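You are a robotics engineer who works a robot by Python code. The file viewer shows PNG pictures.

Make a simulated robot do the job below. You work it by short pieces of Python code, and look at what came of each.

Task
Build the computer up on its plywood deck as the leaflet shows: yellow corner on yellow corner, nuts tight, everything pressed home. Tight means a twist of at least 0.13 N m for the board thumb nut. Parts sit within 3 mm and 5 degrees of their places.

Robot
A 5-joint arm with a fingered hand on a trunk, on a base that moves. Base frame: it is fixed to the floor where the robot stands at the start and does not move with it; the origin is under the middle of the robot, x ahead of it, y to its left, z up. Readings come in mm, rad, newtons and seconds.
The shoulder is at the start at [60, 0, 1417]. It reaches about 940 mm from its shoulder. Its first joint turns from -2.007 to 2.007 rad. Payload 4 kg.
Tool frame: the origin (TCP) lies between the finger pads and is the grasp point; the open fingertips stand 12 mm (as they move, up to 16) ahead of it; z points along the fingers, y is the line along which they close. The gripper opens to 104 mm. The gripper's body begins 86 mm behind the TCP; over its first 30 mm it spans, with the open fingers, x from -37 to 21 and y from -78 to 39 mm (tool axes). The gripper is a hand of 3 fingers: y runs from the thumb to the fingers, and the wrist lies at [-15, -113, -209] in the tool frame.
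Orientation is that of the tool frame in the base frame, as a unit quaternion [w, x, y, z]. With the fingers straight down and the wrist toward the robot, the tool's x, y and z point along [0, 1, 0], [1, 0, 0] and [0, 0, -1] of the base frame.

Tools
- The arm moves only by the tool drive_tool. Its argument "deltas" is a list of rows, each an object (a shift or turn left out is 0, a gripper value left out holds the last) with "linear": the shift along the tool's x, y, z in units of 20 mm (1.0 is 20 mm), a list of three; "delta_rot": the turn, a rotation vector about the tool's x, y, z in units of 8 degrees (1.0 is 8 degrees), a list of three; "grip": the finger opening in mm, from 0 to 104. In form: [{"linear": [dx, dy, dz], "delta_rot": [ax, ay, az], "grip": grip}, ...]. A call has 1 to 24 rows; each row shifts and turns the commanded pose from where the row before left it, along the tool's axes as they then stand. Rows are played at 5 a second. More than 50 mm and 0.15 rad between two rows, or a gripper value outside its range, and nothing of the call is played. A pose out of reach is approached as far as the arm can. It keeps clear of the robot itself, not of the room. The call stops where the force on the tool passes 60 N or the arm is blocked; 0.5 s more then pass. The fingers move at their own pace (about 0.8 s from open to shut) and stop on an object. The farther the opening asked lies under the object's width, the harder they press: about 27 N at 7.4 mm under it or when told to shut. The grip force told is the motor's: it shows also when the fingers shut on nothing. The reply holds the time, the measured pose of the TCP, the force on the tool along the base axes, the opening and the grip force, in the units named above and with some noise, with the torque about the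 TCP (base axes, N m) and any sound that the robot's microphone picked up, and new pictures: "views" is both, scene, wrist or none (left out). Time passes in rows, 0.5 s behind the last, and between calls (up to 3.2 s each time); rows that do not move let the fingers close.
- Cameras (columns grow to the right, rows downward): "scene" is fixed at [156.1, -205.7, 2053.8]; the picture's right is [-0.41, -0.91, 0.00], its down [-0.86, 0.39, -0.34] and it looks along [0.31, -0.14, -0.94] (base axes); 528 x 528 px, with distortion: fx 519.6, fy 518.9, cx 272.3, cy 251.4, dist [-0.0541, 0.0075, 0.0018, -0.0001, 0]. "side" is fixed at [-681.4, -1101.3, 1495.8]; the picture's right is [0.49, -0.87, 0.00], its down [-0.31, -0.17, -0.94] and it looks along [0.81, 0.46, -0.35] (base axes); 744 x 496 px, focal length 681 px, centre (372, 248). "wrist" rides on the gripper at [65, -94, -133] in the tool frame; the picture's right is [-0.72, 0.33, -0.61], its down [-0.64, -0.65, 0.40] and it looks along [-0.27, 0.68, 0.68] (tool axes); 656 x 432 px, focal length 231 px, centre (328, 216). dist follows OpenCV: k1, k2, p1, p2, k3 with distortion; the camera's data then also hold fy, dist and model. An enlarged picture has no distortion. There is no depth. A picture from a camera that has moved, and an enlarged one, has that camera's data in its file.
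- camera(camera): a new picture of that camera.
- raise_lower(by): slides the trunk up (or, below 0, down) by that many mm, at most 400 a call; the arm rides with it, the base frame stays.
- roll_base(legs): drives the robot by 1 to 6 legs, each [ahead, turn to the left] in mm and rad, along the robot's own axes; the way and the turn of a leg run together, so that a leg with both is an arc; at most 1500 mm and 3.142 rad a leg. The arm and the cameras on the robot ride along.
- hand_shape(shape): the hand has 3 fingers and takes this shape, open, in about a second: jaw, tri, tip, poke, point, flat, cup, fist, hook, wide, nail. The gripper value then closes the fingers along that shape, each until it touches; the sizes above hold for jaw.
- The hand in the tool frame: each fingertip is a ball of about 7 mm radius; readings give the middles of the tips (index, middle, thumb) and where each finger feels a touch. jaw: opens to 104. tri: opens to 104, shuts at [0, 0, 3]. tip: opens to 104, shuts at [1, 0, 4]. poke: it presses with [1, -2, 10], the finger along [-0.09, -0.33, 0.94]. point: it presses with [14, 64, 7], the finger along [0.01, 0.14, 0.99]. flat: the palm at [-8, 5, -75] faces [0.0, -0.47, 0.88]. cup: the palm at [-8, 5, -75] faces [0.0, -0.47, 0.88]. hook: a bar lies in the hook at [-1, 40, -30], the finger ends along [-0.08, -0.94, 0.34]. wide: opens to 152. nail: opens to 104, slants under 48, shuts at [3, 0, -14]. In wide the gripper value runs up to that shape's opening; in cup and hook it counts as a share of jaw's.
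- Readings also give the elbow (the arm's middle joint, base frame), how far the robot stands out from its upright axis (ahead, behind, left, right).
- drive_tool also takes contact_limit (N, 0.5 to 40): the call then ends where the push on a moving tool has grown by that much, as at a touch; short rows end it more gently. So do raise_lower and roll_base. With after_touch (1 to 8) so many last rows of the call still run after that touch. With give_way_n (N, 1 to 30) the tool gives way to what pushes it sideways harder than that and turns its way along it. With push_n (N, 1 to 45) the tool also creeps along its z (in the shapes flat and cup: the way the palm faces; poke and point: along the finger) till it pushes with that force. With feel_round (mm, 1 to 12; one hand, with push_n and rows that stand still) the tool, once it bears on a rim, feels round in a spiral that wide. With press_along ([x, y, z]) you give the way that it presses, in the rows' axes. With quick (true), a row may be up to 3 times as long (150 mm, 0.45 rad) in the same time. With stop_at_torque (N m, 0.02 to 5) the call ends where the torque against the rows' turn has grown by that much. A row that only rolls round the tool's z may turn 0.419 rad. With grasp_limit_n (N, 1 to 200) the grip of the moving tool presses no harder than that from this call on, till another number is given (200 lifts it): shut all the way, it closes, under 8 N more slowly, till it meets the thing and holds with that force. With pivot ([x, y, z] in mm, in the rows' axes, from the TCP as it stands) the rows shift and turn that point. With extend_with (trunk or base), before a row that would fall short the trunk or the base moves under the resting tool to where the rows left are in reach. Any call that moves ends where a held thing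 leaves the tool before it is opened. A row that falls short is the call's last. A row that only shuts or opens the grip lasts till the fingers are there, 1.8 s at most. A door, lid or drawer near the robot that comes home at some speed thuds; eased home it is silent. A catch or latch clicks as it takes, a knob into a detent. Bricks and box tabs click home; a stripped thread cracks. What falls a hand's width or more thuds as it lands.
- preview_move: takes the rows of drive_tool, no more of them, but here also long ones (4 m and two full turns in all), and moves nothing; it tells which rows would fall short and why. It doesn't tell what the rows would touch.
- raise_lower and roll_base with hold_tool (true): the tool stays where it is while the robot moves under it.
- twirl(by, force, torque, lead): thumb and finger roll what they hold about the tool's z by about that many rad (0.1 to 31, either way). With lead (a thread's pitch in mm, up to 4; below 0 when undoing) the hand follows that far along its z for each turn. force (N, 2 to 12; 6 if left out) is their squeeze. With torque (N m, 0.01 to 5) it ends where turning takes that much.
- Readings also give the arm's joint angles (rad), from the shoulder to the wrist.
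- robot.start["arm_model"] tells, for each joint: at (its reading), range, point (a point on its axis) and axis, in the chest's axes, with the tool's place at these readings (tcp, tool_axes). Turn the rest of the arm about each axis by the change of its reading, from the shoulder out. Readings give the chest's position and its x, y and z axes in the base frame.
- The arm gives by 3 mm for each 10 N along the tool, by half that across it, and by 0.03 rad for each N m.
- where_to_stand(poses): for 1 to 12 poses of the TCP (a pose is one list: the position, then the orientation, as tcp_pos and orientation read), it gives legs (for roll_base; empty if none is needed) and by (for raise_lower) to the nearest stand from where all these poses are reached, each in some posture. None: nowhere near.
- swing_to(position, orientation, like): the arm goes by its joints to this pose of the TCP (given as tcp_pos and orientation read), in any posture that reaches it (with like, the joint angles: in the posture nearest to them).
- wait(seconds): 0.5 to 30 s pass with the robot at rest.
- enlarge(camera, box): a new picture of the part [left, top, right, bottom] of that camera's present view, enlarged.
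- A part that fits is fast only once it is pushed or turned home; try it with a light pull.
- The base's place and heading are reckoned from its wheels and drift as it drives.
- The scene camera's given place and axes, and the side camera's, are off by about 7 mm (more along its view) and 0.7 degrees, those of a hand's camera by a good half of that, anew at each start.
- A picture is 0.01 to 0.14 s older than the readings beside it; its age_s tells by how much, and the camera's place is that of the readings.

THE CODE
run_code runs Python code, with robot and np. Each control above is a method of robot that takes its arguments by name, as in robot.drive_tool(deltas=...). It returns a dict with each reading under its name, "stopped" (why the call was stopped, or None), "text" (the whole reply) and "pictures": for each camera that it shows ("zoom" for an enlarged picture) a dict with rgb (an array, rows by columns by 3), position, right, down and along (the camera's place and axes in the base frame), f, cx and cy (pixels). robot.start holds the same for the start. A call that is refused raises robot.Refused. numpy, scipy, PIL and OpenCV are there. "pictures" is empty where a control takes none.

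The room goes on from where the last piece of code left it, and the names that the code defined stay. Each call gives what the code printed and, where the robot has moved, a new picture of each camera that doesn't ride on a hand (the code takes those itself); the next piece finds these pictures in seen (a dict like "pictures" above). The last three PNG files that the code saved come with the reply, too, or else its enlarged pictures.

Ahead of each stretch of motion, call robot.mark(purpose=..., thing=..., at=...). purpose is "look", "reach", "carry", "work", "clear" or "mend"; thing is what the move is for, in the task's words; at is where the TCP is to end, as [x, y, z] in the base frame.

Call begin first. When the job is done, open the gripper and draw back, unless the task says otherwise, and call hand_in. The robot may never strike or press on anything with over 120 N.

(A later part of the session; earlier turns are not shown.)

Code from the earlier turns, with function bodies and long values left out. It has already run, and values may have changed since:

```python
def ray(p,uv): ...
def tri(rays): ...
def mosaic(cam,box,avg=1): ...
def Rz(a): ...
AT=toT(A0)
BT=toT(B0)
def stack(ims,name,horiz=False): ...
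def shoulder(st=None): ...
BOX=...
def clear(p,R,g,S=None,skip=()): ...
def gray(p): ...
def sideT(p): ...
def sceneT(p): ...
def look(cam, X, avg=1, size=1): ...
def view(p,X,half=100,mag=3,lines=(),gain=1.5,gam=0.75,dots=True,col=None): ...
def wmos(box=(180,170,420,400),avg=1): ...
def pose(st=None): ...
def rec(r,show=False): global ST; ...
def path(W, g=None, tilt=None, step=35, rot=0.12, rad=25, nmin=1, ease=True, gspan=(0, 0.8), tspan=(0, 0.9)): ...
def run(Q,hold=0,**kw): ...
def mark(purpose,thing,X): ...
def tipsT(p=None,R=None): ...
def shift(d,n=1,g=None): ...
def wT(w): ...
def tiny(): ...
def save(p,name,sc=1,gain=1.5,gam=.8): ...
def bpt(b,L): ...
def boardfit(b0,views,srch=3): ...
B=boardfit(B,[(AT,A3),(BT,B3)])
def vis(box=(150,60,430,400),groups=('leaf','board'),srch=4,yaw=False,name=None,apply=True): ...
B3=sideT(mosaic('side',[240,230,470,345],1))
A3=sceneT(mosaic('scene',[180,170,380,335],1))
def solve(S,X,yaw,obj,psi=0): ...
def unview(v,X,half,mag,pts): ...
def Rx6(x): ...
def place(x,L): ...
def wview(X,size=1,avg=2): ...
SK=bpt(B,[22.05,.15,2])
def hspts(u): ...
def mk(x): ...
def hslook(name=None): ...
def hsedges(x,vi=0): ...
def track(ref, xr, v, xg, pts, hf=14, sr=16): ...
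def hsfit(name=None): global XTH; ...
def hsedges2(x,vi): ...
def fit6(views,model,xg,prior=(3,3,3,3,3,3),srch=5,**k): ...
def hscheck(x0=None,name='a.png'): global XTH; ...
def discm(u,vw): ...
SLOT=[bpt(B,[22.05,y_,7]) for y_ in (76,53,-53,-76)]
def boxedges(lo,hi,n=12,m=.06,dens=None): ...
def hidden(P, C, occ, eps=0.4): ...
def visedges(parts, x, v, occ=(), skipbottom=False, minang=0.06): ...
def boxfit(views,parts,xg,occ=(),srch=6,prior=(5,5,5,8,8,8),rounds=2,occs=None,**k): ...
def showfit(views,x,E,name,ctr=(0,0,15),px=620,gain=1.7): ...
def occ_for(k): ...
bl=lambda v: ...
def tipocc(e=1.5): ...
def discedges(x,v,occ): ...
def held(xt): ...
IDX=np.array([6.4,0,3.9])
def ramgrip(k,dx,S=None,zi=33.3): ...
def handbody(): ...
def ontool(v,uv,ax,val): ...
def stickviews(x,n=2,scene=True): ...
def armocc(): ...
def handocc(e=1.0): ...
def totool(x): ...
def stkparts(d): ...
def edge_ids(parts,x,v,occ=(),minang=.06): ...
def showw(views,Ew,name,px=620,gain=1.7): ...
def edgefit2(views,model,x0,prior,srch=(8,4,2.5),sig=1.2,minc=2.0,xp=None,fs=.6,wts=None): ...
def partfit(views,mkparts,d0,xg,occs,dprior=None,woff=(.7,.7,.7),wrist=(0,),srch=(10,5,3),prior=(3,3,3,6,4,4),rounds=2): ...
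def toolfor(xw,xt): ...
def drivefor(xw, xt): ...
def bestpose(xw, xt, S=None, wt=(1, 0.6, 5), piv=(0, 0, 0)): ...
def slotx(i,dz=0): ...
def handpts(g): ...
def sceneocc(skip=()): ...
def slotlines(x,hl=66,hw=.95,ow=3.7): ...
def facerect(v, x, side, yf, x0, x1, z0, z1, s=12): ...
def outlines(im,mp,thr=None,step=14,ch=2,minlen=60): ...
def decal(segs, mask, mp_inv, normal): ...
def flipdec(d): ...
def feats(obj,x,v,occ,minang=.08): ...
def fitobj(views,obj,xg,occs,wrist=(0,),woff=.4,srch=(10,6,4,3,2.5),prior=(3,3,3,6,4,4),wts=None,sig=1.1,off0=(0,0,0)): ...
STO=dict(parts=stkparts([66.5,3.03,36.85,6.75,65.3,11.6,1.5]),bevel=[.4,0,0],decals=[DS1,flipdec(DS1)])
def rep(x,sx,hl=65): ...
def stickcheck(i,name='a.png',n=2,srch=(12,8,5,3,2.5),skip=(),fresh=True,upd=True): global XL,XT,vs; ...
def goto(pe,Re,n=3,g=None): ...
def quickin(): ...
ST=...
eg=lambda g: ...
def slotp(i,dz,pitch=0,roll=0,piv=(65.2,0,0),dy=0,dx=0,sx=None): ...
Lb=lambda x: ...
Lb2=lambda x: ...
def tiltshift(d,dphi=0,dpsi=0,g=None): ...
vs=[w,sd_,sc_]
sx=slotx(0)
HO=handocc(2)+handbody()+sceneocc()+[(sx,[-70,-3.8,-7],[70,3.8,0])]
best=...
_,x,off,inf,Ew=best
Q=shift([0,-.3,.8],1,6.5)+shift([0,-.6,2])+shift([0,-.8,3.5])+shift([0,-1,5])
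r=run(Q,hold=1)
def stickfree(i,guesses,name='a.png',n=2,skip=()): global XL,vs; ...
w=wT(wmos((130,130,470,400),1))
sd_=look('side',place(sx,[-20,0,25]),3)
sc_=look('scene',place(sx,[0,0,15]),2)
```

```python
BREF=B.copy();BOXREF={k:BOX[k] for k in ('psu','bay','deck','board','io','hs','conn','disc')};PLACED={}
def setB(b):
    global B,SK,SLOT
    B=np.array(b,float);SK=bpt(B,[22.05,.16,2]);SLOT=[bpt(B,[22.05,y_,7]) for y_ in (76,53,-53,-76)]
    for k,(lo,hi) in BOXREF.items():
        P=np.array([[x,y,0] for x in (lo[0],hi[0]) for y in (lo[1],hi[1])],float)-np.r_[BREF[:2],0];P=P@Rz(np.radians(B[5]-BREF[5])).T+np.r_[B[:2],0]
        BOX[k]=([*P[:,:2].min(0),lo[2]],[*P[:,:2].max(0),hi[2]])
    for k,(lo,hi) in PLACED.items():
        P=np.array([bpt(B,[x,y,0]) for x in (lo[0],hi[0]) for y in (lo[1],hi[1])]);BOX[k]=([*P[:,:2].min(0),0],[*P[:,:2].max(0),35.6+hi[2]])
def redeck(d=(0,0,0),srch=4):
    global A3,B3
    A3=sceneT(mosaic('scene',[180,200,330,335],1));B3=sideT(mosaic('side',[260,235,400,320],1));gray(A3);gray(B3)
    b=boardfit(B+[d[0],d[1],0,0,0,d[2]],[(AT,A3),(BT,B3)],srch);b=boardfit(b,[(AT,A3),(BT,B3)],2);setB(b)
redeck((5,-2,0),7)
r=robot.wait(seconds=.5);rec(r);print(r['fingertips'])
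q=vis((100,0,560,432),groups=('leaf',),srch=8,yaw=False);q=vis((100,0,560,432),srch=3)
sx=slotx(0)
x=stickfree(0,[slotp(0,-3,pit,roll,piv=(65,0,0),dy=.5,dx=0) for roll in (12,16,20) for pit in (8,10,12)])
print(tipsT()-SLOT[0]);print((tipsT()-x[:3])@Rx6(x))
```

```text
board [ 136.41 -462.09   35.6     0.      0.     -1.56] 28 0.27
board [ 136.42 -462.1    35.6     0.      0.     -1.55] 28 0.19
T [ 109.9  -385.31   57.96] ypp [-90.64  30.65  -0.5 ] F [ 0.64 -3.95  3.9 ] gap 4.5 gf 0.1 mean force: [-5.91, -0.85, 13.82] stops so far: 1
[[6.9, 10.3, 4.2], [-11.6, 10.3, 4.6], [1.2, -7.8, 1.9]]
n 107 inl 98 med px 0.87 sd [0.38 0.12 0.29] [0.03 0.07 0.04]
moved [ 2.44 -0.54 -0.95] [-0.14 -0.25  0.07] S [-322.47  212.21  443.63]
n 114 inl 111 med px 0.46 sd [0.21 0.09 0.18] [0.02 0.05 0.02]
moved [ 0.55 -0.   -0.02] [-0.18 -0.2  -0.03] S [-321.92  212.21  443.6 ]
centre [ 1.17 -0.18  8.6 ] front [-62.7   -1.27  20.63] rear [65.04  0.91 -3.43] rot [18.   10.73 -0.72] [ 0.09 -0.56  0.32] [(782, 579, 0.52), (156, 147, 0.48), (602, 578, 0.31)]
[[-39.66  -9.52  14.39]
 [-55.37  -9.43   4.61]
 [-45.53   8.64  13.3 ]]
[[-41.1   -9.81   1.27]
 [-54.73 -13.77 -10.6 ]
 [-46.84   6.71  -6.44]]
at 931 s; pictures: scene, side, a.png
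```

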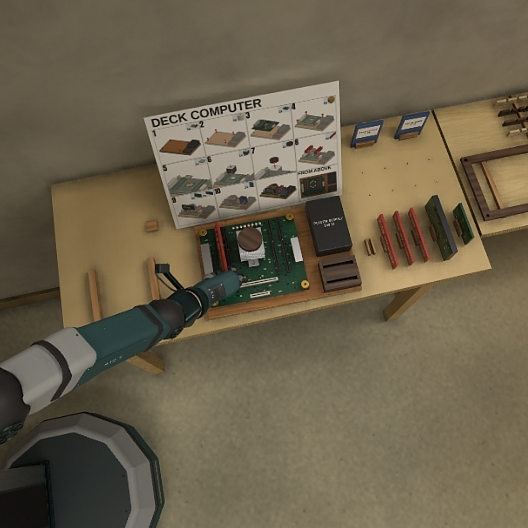

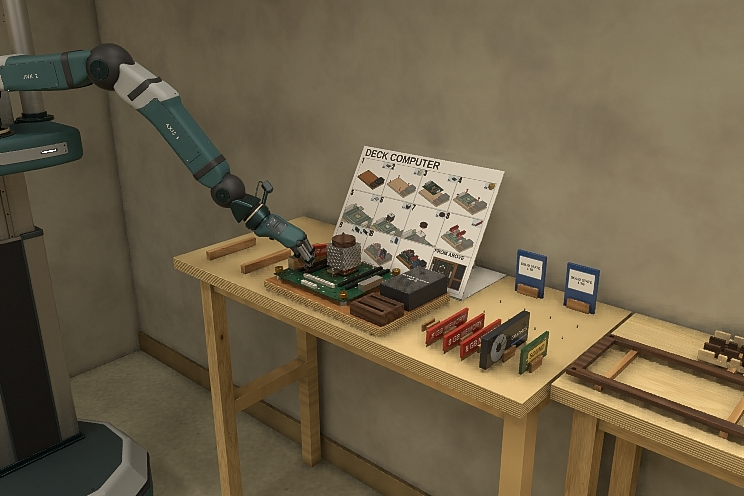

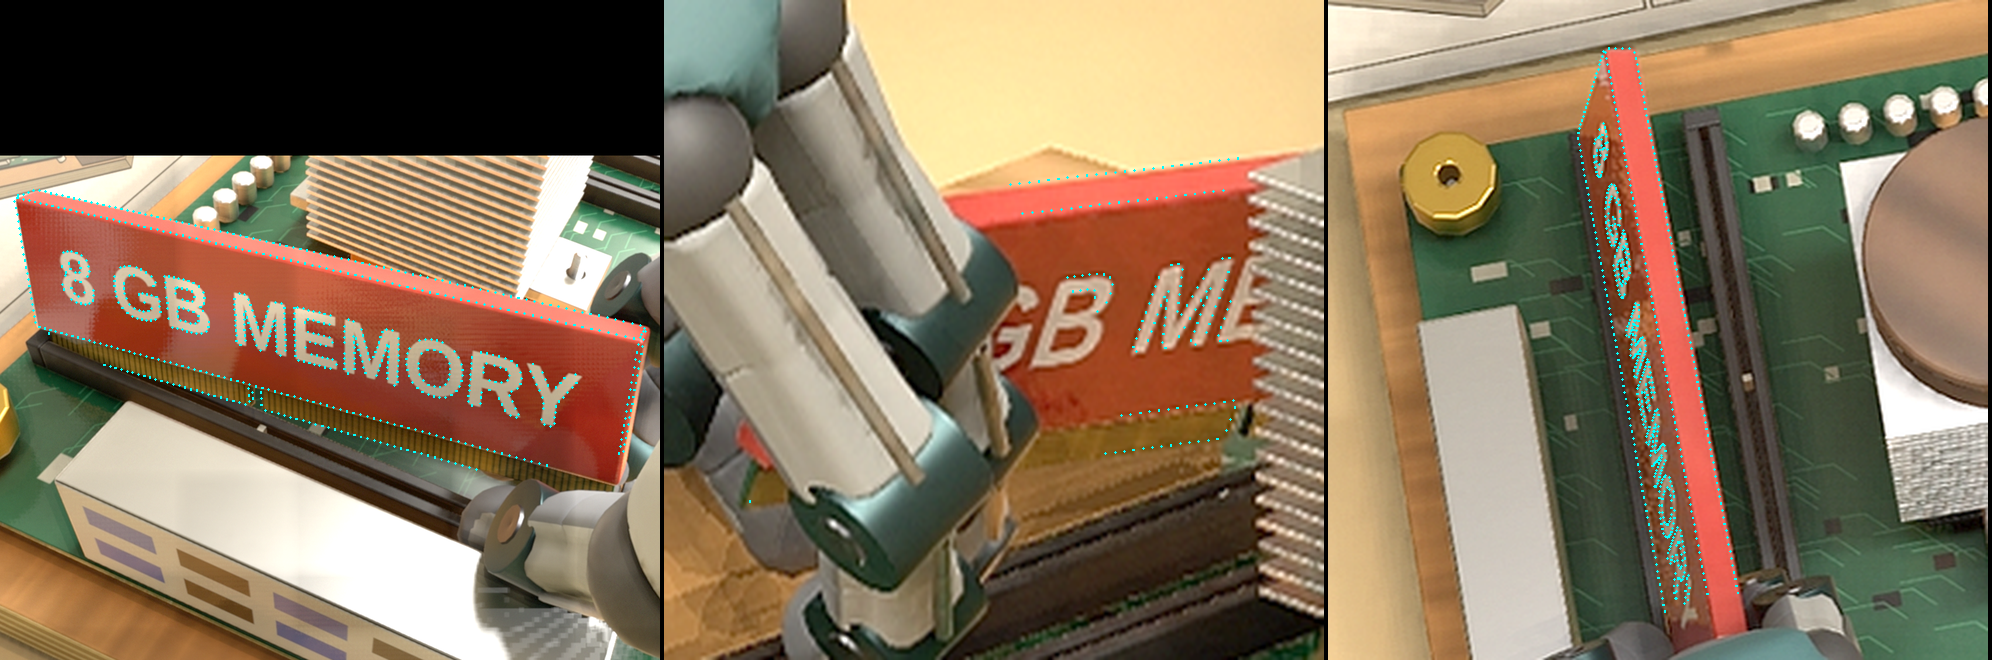

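```python
mark('mend','RAM stick',pose()[0]+[0,-5,2.5])
r=run(shift([0,-4.8,2.5],6),hold=2);print(r['fingertips'],r['moment'],r['time_s'])
q=vis((100,0,560,432),groups=('leaf',),srch=6,yaw=False)
sx=slotx(0);w=wT(wmos((130,130,470,400),1));sd_=look('side',place(sx,[-20,0,25]),2);sc_=look('scene',place(sx,[0,0,15]),2)
save(w,'a.png',.7,2,.75)
stack([view(sd_,place(sx,[-20,0,25]),160,2.5,bl(sd_),gain=2.2),view(sc_,place(sx,[0,0,15]),240,1.67,[],gain=2)],'b.png',True)
```

```text
T [ 114.19 -390.28   57.23] ypp [-90.62  30.51  -0.52] F [-7.98  3.05 17.1 ] gap 5.6 gf 0.1 mean force: [-3.93, 1.37, 8.85] touch: [-, [-14.4, 15.1, 7.7], [-1.2, -21.6, -9.5]] stops so far: 1
[[6.9, 10.3, 4.2], [-10.9, 9.0, 3.2], [-0.3, -10.8, 2.9]] [0.33, -0.14, 0.07] 933.0
n 109 inl 107 med px 0.43 sd [0.23 0.09 0.23] [0.02 0.06 0.03]
moved [-0.94  0.39 -0.65] [-0.08 -0.14 -0.08] S [-322.83  212.76  442.95]
at 933 s; pictures: scene, side, a.png, b.png
```

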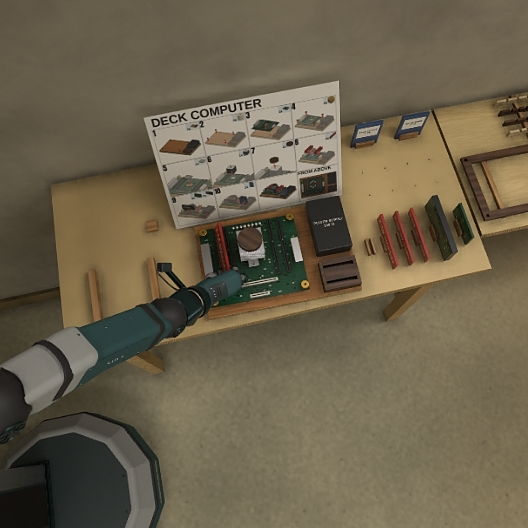

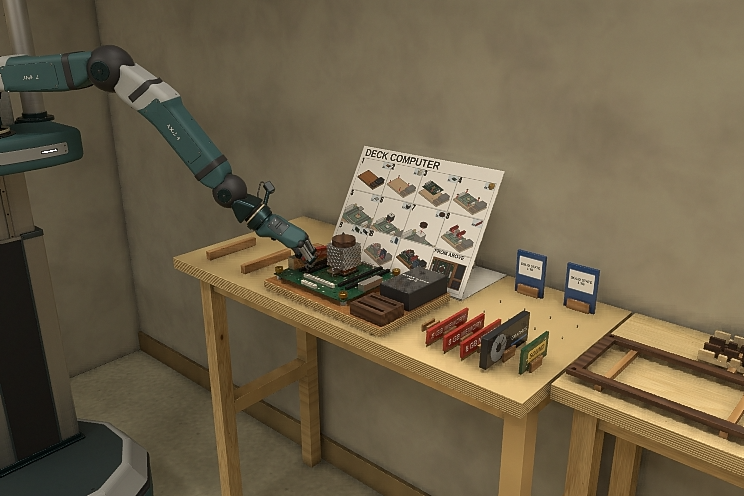

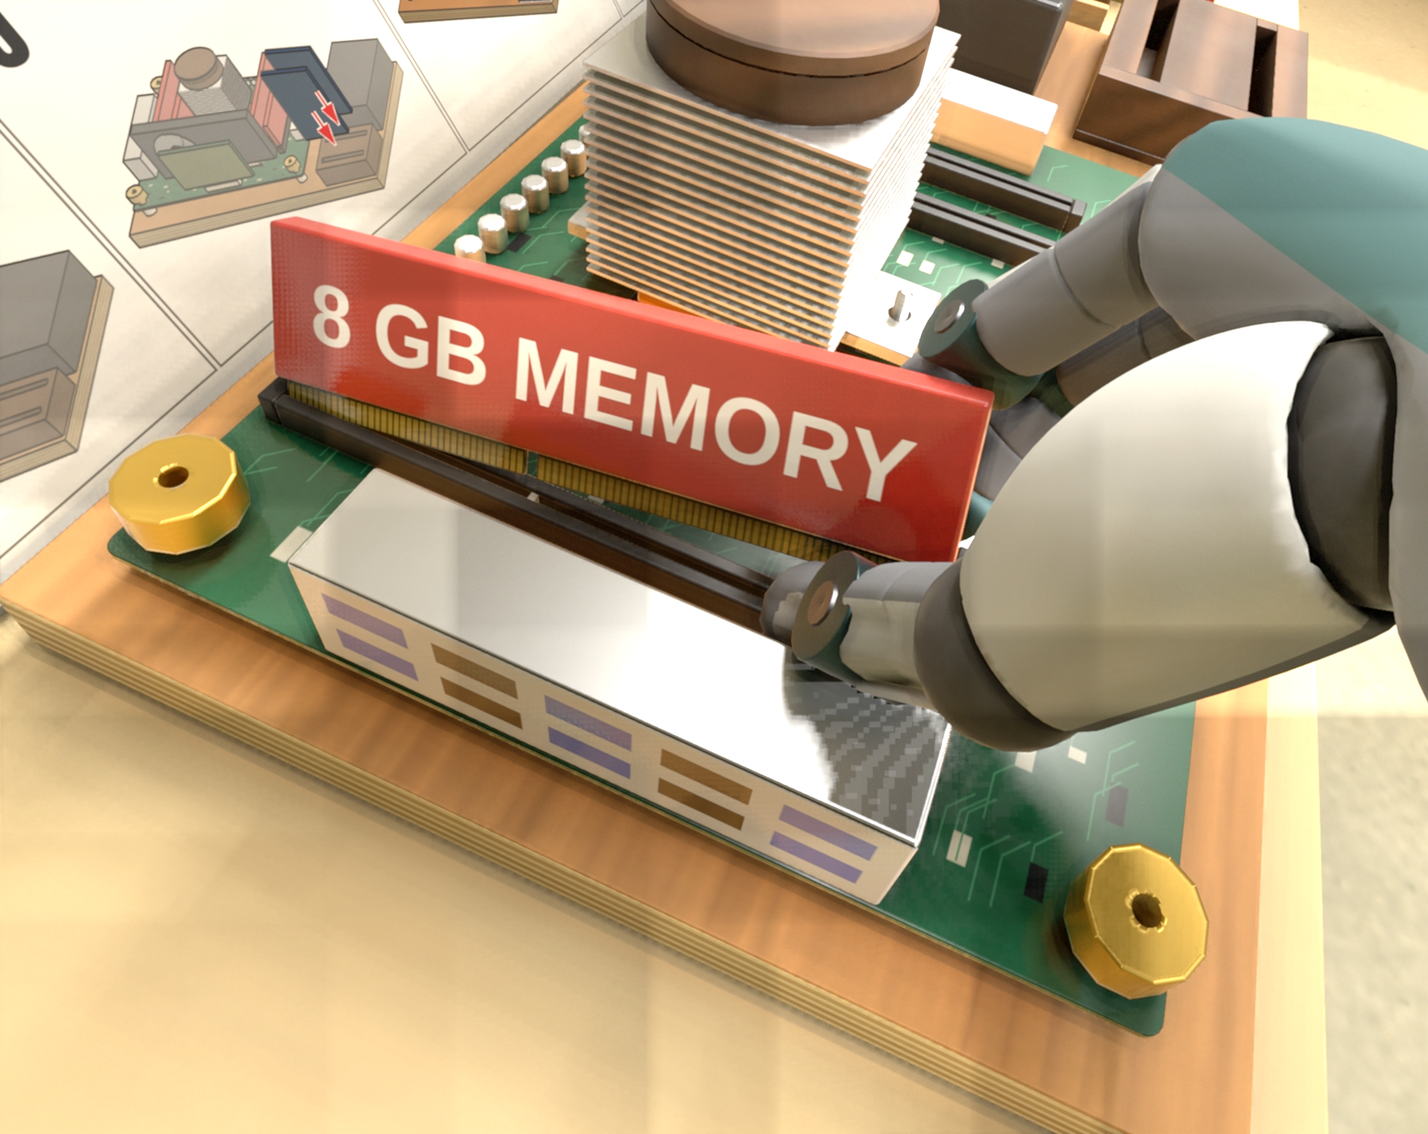

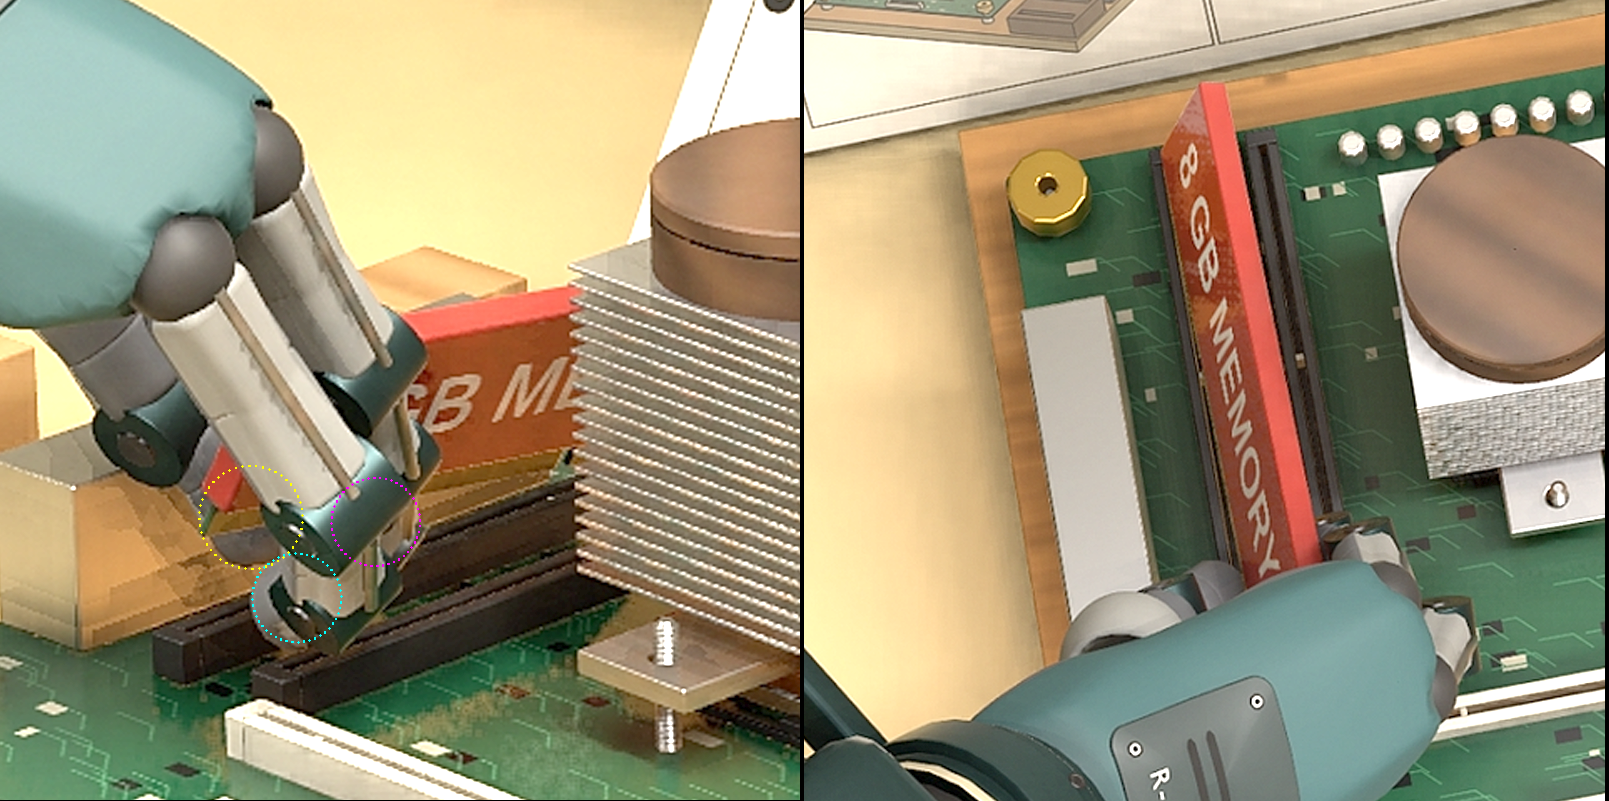

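```python
r=run(shift([-1,.5,9],5),hold=2);print(r['fingertips'],r['moment'],r['time_s'])
q=vis((100,0,560,432),groups=('leaf',),srch=6,yaw=False)
redeck();sx=slotx(0);q=vis((100,0,560,432),srch=3)
x=stickfree(0,[slotp(0,-3,pit,roll,piv=(65,0,0),dy=.5,dx=0) for roll in (20,24,28,32) for pit in (9,11,13)])
print(tipsT()-SLOT[0]);print((tipsT()-x[:3])@Rx6(x))
```

```text
T [ 110.46 -388.59   62.26] ypp [-90.66  30.41  -0.52] F [-0.44 -0.46  0.4 ] gap 6.3 gf 0.1 mean force: [-0.31, -0.89, 0.49] stops so far: 1
[[6.9, 10.3, 4.2], [-10.4, 11.1, 4.5], [0.0, -10.7, 2.5]] [-0.04, 0.01, 0.02] 934.9
n 109 inl 107 med px 0.42 sd [0.24 0.09 0.24] [0.02 0.06 0.03]
moved [ 1.  -1.  -0.6] [-0.14 -0.14 -0.07] S [-320.67  210.07  442.95]
board [ 136.46 -462.1    35.6     0.      0.     -1.56] 28 0.25
board [ 136.47 -462.09   35.6     0.      0.     -1.56] 28 0.25
n 112 inl 110 med px 0.49 sd [0.22 0.09 0.21] [0.02 0.05 0.02]
moved [ 0.17 -0.03 -0.23] [-0.16 -0.17 -0.09] S [-320.5   210.04  442.72]
centre [ 1.57 -0.84 10.66] front [-62.17  -3.62  23.07] rear [65.31  1.94 -1.75] rot [22.23 11.35  0.29] [-0.02  0.01 -0.02] [(152, 75, 1.22), (54, 24, 1.38), (295, 205, 0.72)]
[[-40.98 -13.29  18.8 ]
 [-55.76 -14.     9.8 ]
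 [-47.55   7.77  16.59]]
[[-43.49 -10.88   4.34]
 [-56.29 -15.79  -6.25]
 [-49.18   7.37  -6.88]]
at 935 s; pictures: scene, side, a.png
```

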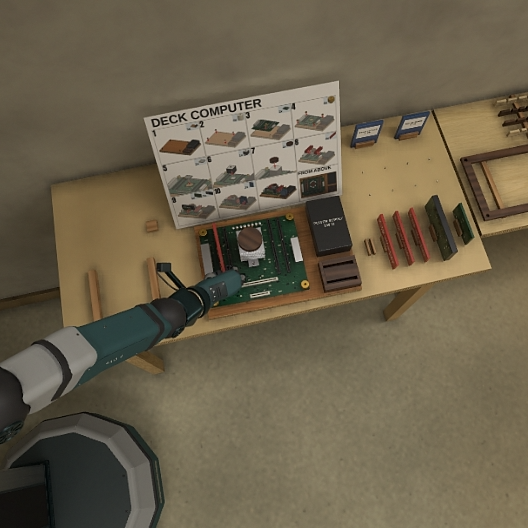

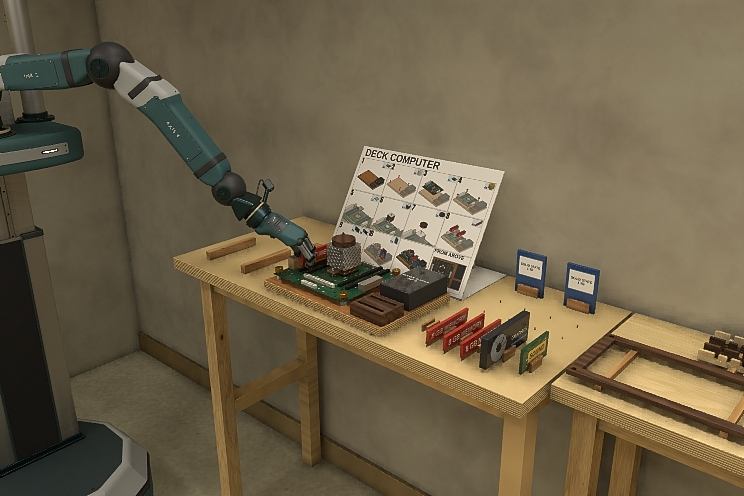

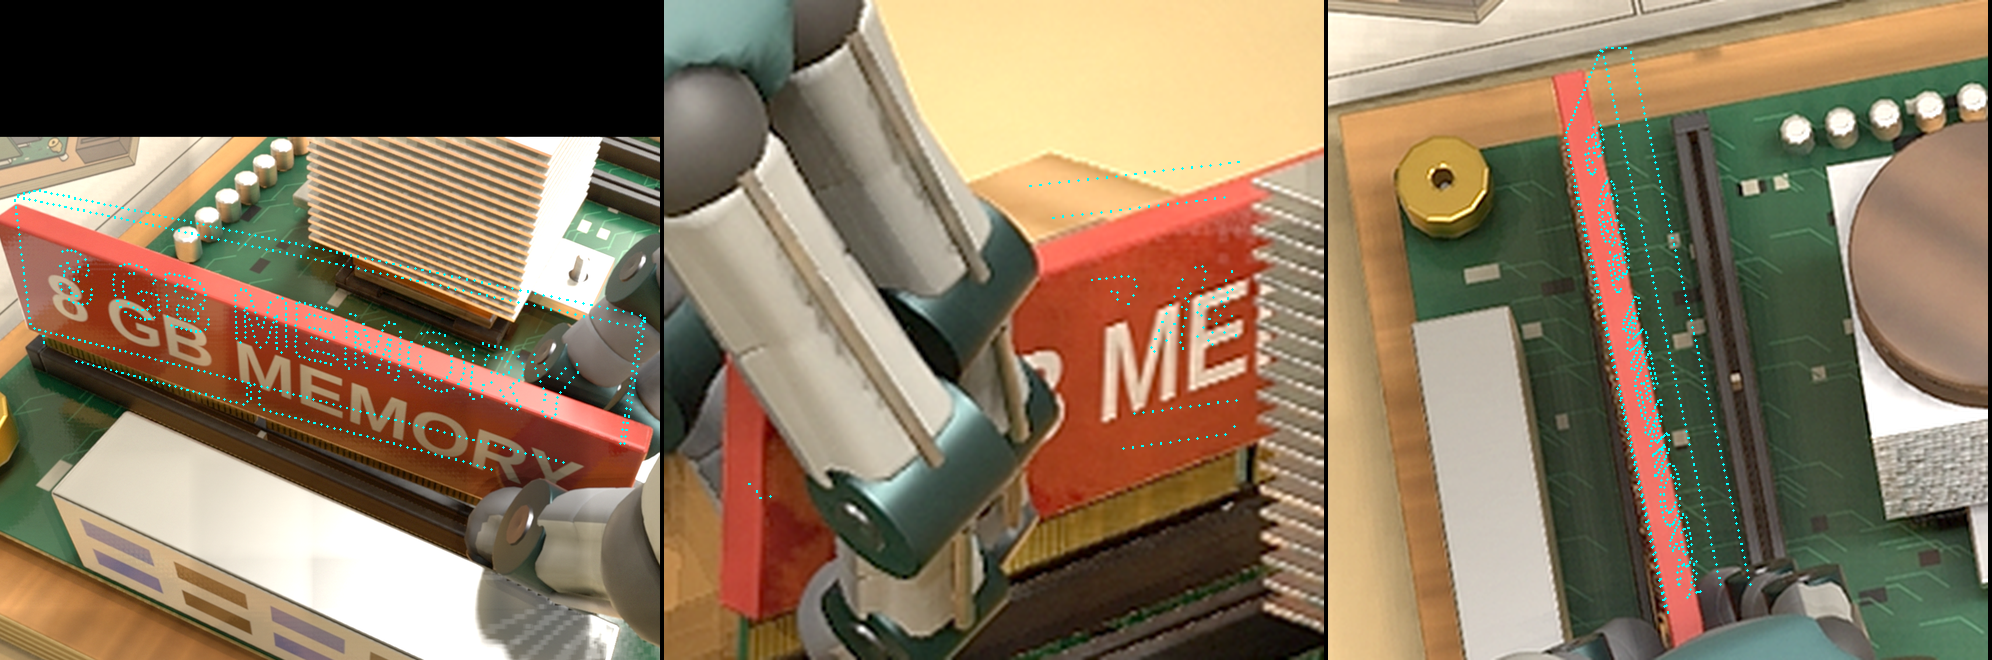

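```python
x=stickfree(0,[slotp(0,dz,pit,roll,piv=(65,0,0),dy=.5,dx=0)+[0,-yw*65/57.3,0,0,0,yw/.573] for roll in (0,3,6) for pit,dz in ((1.5,-2),(3,-3),(3,-1)) for yw in (1,2)])
print(tipsT()-SLOT[0]);print((tipsT()-x[:3])@Rx6(x))
```

```text
centre [ 0.28 -1.52  2.3 ] front [-64.65  -3.9    4.27] rear [65.21  0.86  0.34] rot [4.04 1.8  2.04] [ 0.37  0.28 -0.03] [(665, 549, 0.41), (185, 176, 0.29), (156, 153, 0.48)]
[[-40.98 -13.29  18.8 ]
 [-55.76 -14.     9.8 ]
 [-47.55   7.77  16.59]]
[[-41.81 -10.26  16.01]
 [-56.31 -11.5    6.63]
 [-48.11  10.63  12.11]]
at 935 s; pictures: a.png
```

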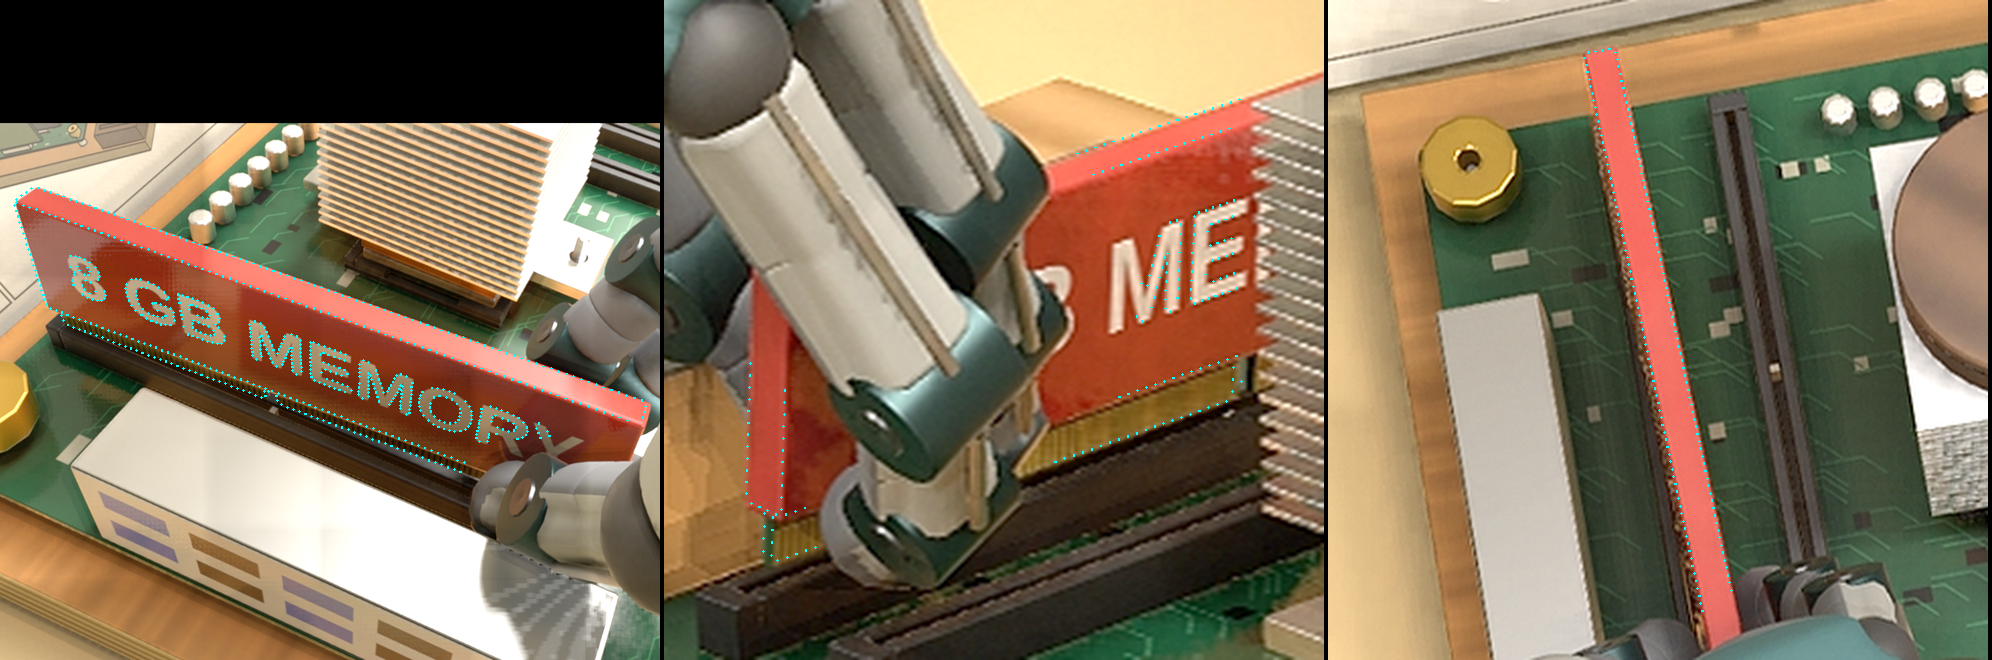

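```python
Q=shift([0,.8,2.5])+shift([0,1.8,5])+shift([0,2.6,7.5])
r=run(Q,hold=2);print(r['fingertips'])
q=vis((100,0,560,432),srch=4)
x=stickfree(0,[slotp(0,dz,pit,roll,piv=(65,0,0),dy=.7,dx=.2)+[0,-yw*65/57.3,0,0,0,yw/.573] for roll in (1,4) for pit,dz in ((0,.3),(2,.3),(4,0),(6,-.5)) for yw in (0,1)])
print(tipsT()-SLOT[0]);print((tipsT()-x[:3])@Rx6(x))
```

```text
T [ 111.18 -388.78   70.39] ypp [-90.74  30.57  -0.62] F [-0.31  0.06 -0.5 ] gap 6.4 gf 0.1 mean force: [-0.48, 0.11, 0.44] stops so far: 1
[[6.9, 10.3, 4.2], [-10.4, 11.1, 4.5], [0.0, -10.7, 2.5]]
n 123 inl 121 med px 0.46 sd [0.2  0.09 0.21] [0.02 0.05 0.02]
moved [ 0.33  1.34 -1.34] [-0.06 -0.04  0.05] S [-320.16  211.4   441.39]
centre [ 0.47 -0.36  0.99] front [-64.51  -1.94   0.5 ] rear [65.45  1.23  1.48] rot [-0.37 -0.44  1.4 ] [ 0.1  -0.23  0.13] [(646, 473, 0.65), (232, 227, 0.29), (125, 120, 0.29)]
[[-41.13 -11.12  26.46]
 [-55.88 -11.82  17.41]
 [-47.66   9.95  24.19]]
[[-41.36 -11.03  25.71]
 [-56.18 -11.72  16.77]
 [-47.97  10.03  23.62]]
at 936 s; pictures: scene, side, a.png
```

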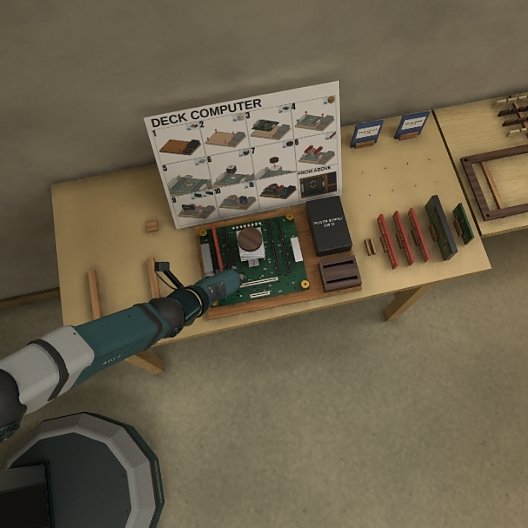

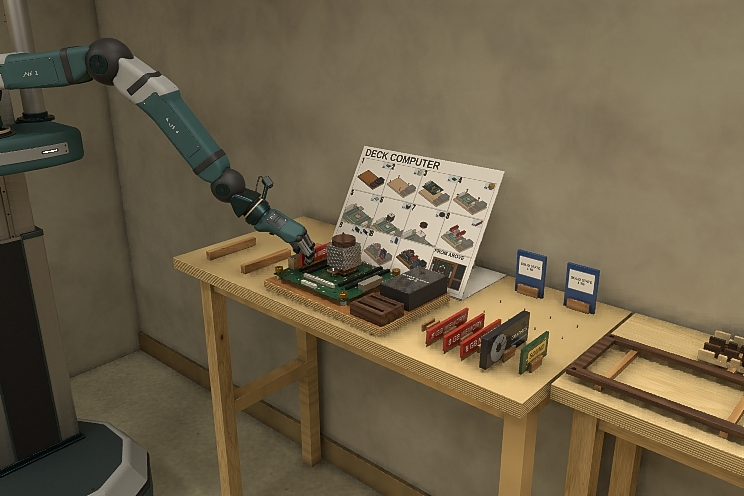

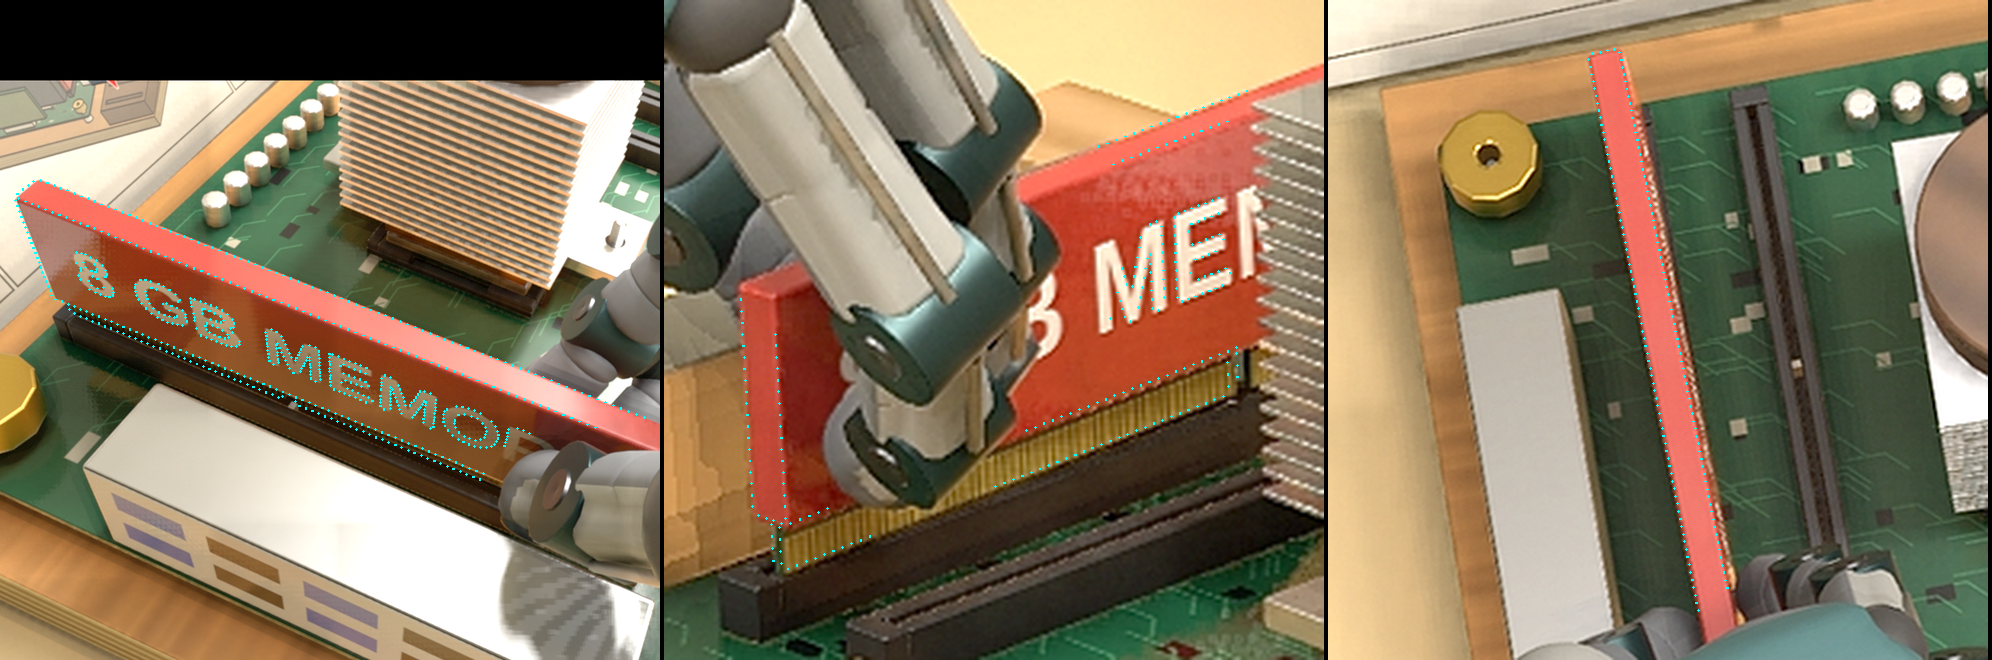

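```python
p_,R_=pose();Xk=p_+R_@[12,30,-20];w=wview(Xk,2,1);sc_=look('scene',Xk,3)
stack([view(w,Xk,250,1.8,gain=2),view(sc_,Xk,90,5,gain=2)],'a.png',True)
```

```text
at 936 s; pictures: a.png
```

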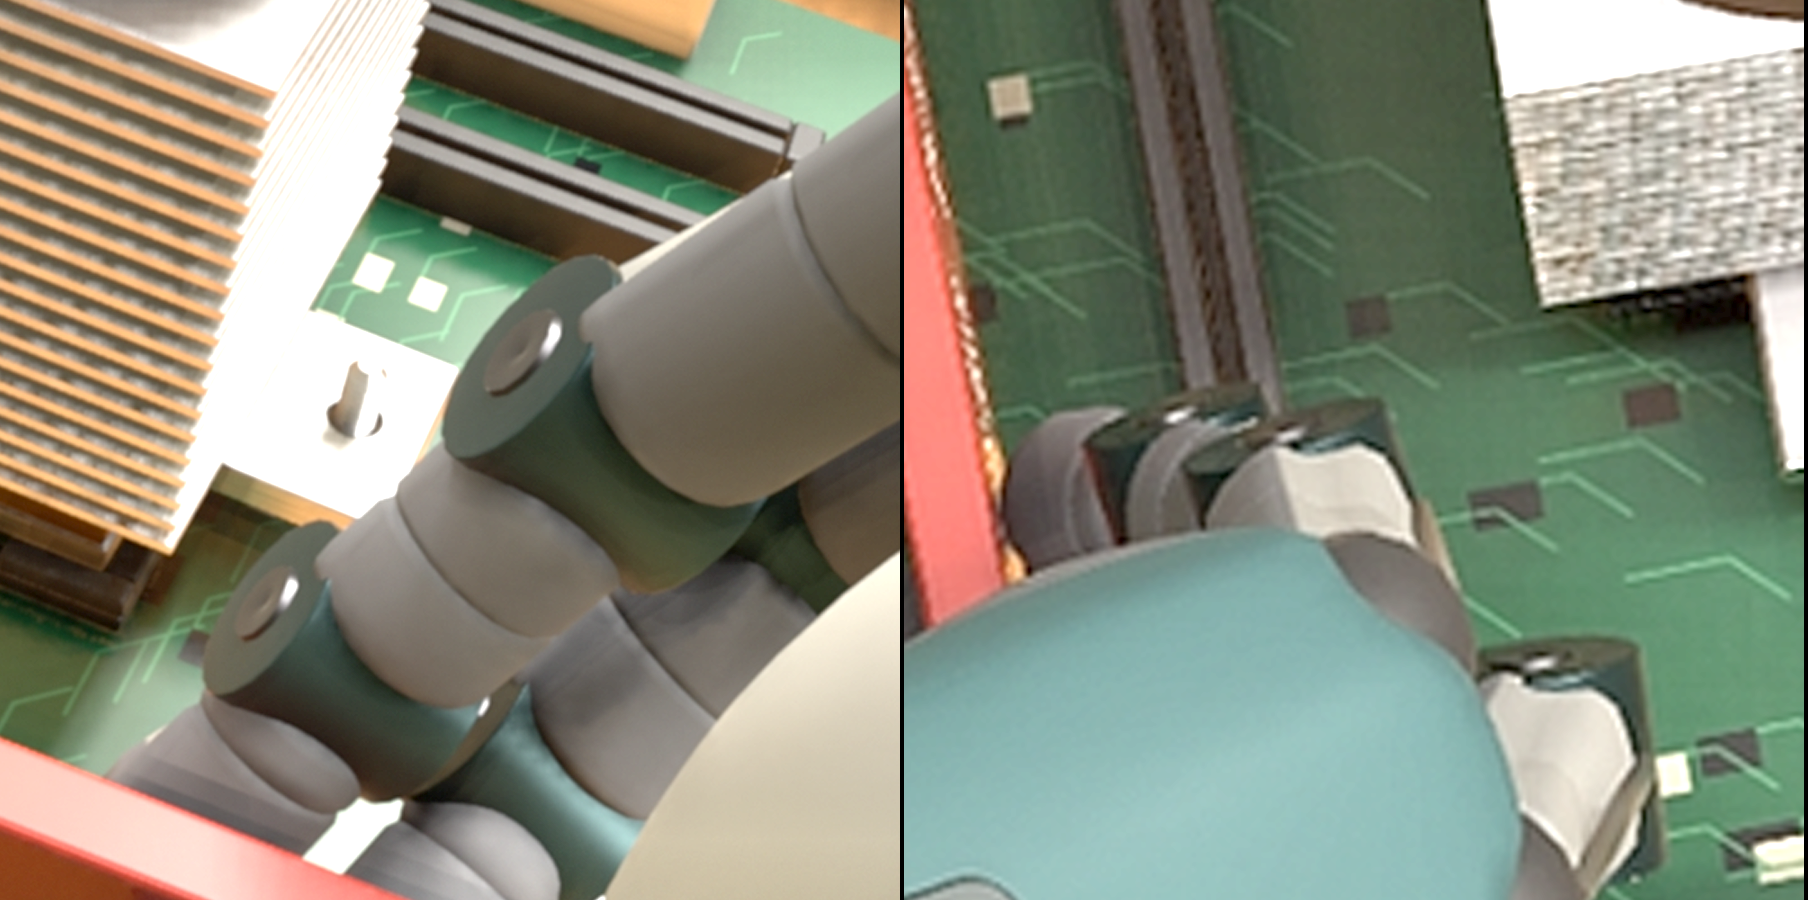

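```python
p_,R_=pose()
for nm,a_,b_ in (('iPIP',(521,352),(1292-904,428)),('iDIP',(266,602),(1180-904,411))):
    X,e=tri([ray(w,unview(w,Xk,250,1.8,[a_])[0]),ray(sc_,unview(sc_,Xk,90,5,[b_])[0])]);print(nm,(X-p_)@R_,e)
for nm,b_,zz in (('mPIP',(1555-904,660),-27),('mPIPout',(1650-904,700),-27),('iPIPout',(1390-904,420),-25),('iMCP',(1400-904,610),-62),('iMCPout',(1470-904,610),-62),('mMCPout',(1590-904,890),-66)):
    print(nm,ontool(sc_,unview(sc_,Xk,90,5,[b_])[0],2,zz))
tiny()
```

```text
iPIP [ 17.32  26.11 -33.44] [0.2104941811031693, 0.2104941811031734]
iDIP [15.07 17.74 -9.46] [0.13879754704041053, 0.13879754704041378]
mPIP [ -4.97  41.43 -27.  ]
mPIPout [ -9.39  47.67 -27.  ]
iPIPout [ 14.78  33.12 -25.  ]
iMCP [  9.28  31.65 -62.  ]
iMCPout [  8.25  36.52 -62.  ]
mMCPout [-12.63  40.89 -66.  ]
at 936 s; pictures: t.png
```

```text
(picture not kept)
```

```python
def handpts(g):
    t=7+g/2;P=[]
    for J in ([[6.5,t,4,7.3],[8,t+8,-9.5,8],[9.5,24.5+.4*g,-33,9],[9,30,-62,9]],[[-11,t,4,7.3],[-12,t+14.5,-8,8.3],[-13,38+.3*g,-27,9],[-13,35,-66,9]]):
        J=np.array(J,float)
        for i in range(3): P+=[J[i]*(1-u)+J[i+1]*u for u in (0,.5)]
        P.append(J[3])
    P+=[[0,-8-g/2,3,8.2],[0,-11-g/2,-7,8.3],[0,-g/2-15.5,-17,9],[0,-g/4-28,-35,11],[0,-g/4-35,-52,14],[0,-52,-92,22],[10,12,-88,14],[-20,8,-88,15],[-18,-15,-108,20],[0,-15,-108,20],[-18,-40,-128,22],[0,-45,-128,22],[-15,-71,-153,41],[-15,-113,-209,52],[65,-94,-133,20]]
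    return np.array(P,float)
sx=slotx(0)
ph,G,RG=solve(shoulder(),place(sx,[-10,.3,34.3]),-90+B[5],IDX);print(np.degrees(ph),G-SLOT[0],clear(G,RG,9.5,shoulder()),clear(G-[0,0,10],RG,2,shoulder()))
p_,R_=pose()
Q=shift([0,.3,1.5],1,9.6)+shift([1,.6,4])
Q+=[q_ for q_ in path([p_+[4,.6,7],G],tilt=(ph,0),rad=4,step=6,nmin=6)[1:]]
print([(q_[0]-SLOT[0]).round(1) for q_ in Q])
r=run(Q,hold=2);print(r['fingertips'])
q=vis((100,0,560,432),srch=4)
GS=lambda i:[slotp(i,dz,pit,roll,piv=(0,0,0),dy=dy,dx=.4)+[0,0,0,0,0,yw/.573] for roll in (-3,0,3) for pit,dz in ((0,1),) for yw,dy in ((0,.5),(1.4,-.3))]
x=stickfree(0,GS(0))
print(tipsT()-SLOT[0]);print((tipsT()-x[:3])@Rx6(x))
```

```text
34.017015726185335 [-17.47   0.78  33.95] (4.0, 'io', 14) (-0.2, 'io', 14)
[array([-49.1,  -0.4,  28. ]), array([-48.1,  -0.1,  30.5]), array([-44.2,  -0.1,  32.8]), array([-39. ,   0.1,  33.6]), array([-33.8,   0.3,  33.7]), array([-28.5,   0.4,  33.8]), array([-23.3,   0.6,  33.8]), array([-19.3,   0.7,  33.9]), array([-17.5,   0.8,  34. ])]
T [ 142.9  -385.34   75.51] ypp [-91.83  34.24   0.08] F [-0.71  0.    0.1 ] gap 8.9 gf 0.0 mean force: [-0.05, 0.12, -0.36] stops so far: 1
[[5.7, 11.9, 4.1], [-11.2, 11.5, 4.3], [0.0, -12.8, 2.4]]
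n 149 inl 146 med px 0.51 sd [0.15 0.07 0.15] [0.02 0.04 0.02]
moved [ 0.15 -0.41  0.45] [-0.05 -0.08 -0.01] S [-319.96  211.01  441.84]
centre [ 0.49 -0.04  0.77] front [-64.49  -1.67   0.41] rear [65.47  1.59  1.12] rot [-5.3  -0.38  1.42] [ 0.04 -0.32  0.21] [(399, 344, 0.53), (296, 279, 0.32), (145, 104, 0.83)]
[[-10.89 -11.15  33.16]
 [-24.73 -10.29  23.49]
 [-15.77  13.72  31.4 ]]
[[-11.18 -14.07  31.29]
 [-25.07 -12.36  21.81]
 [-16.12  10.85  31.85]]
at 938 s; pictures: scene, side, a.png
```

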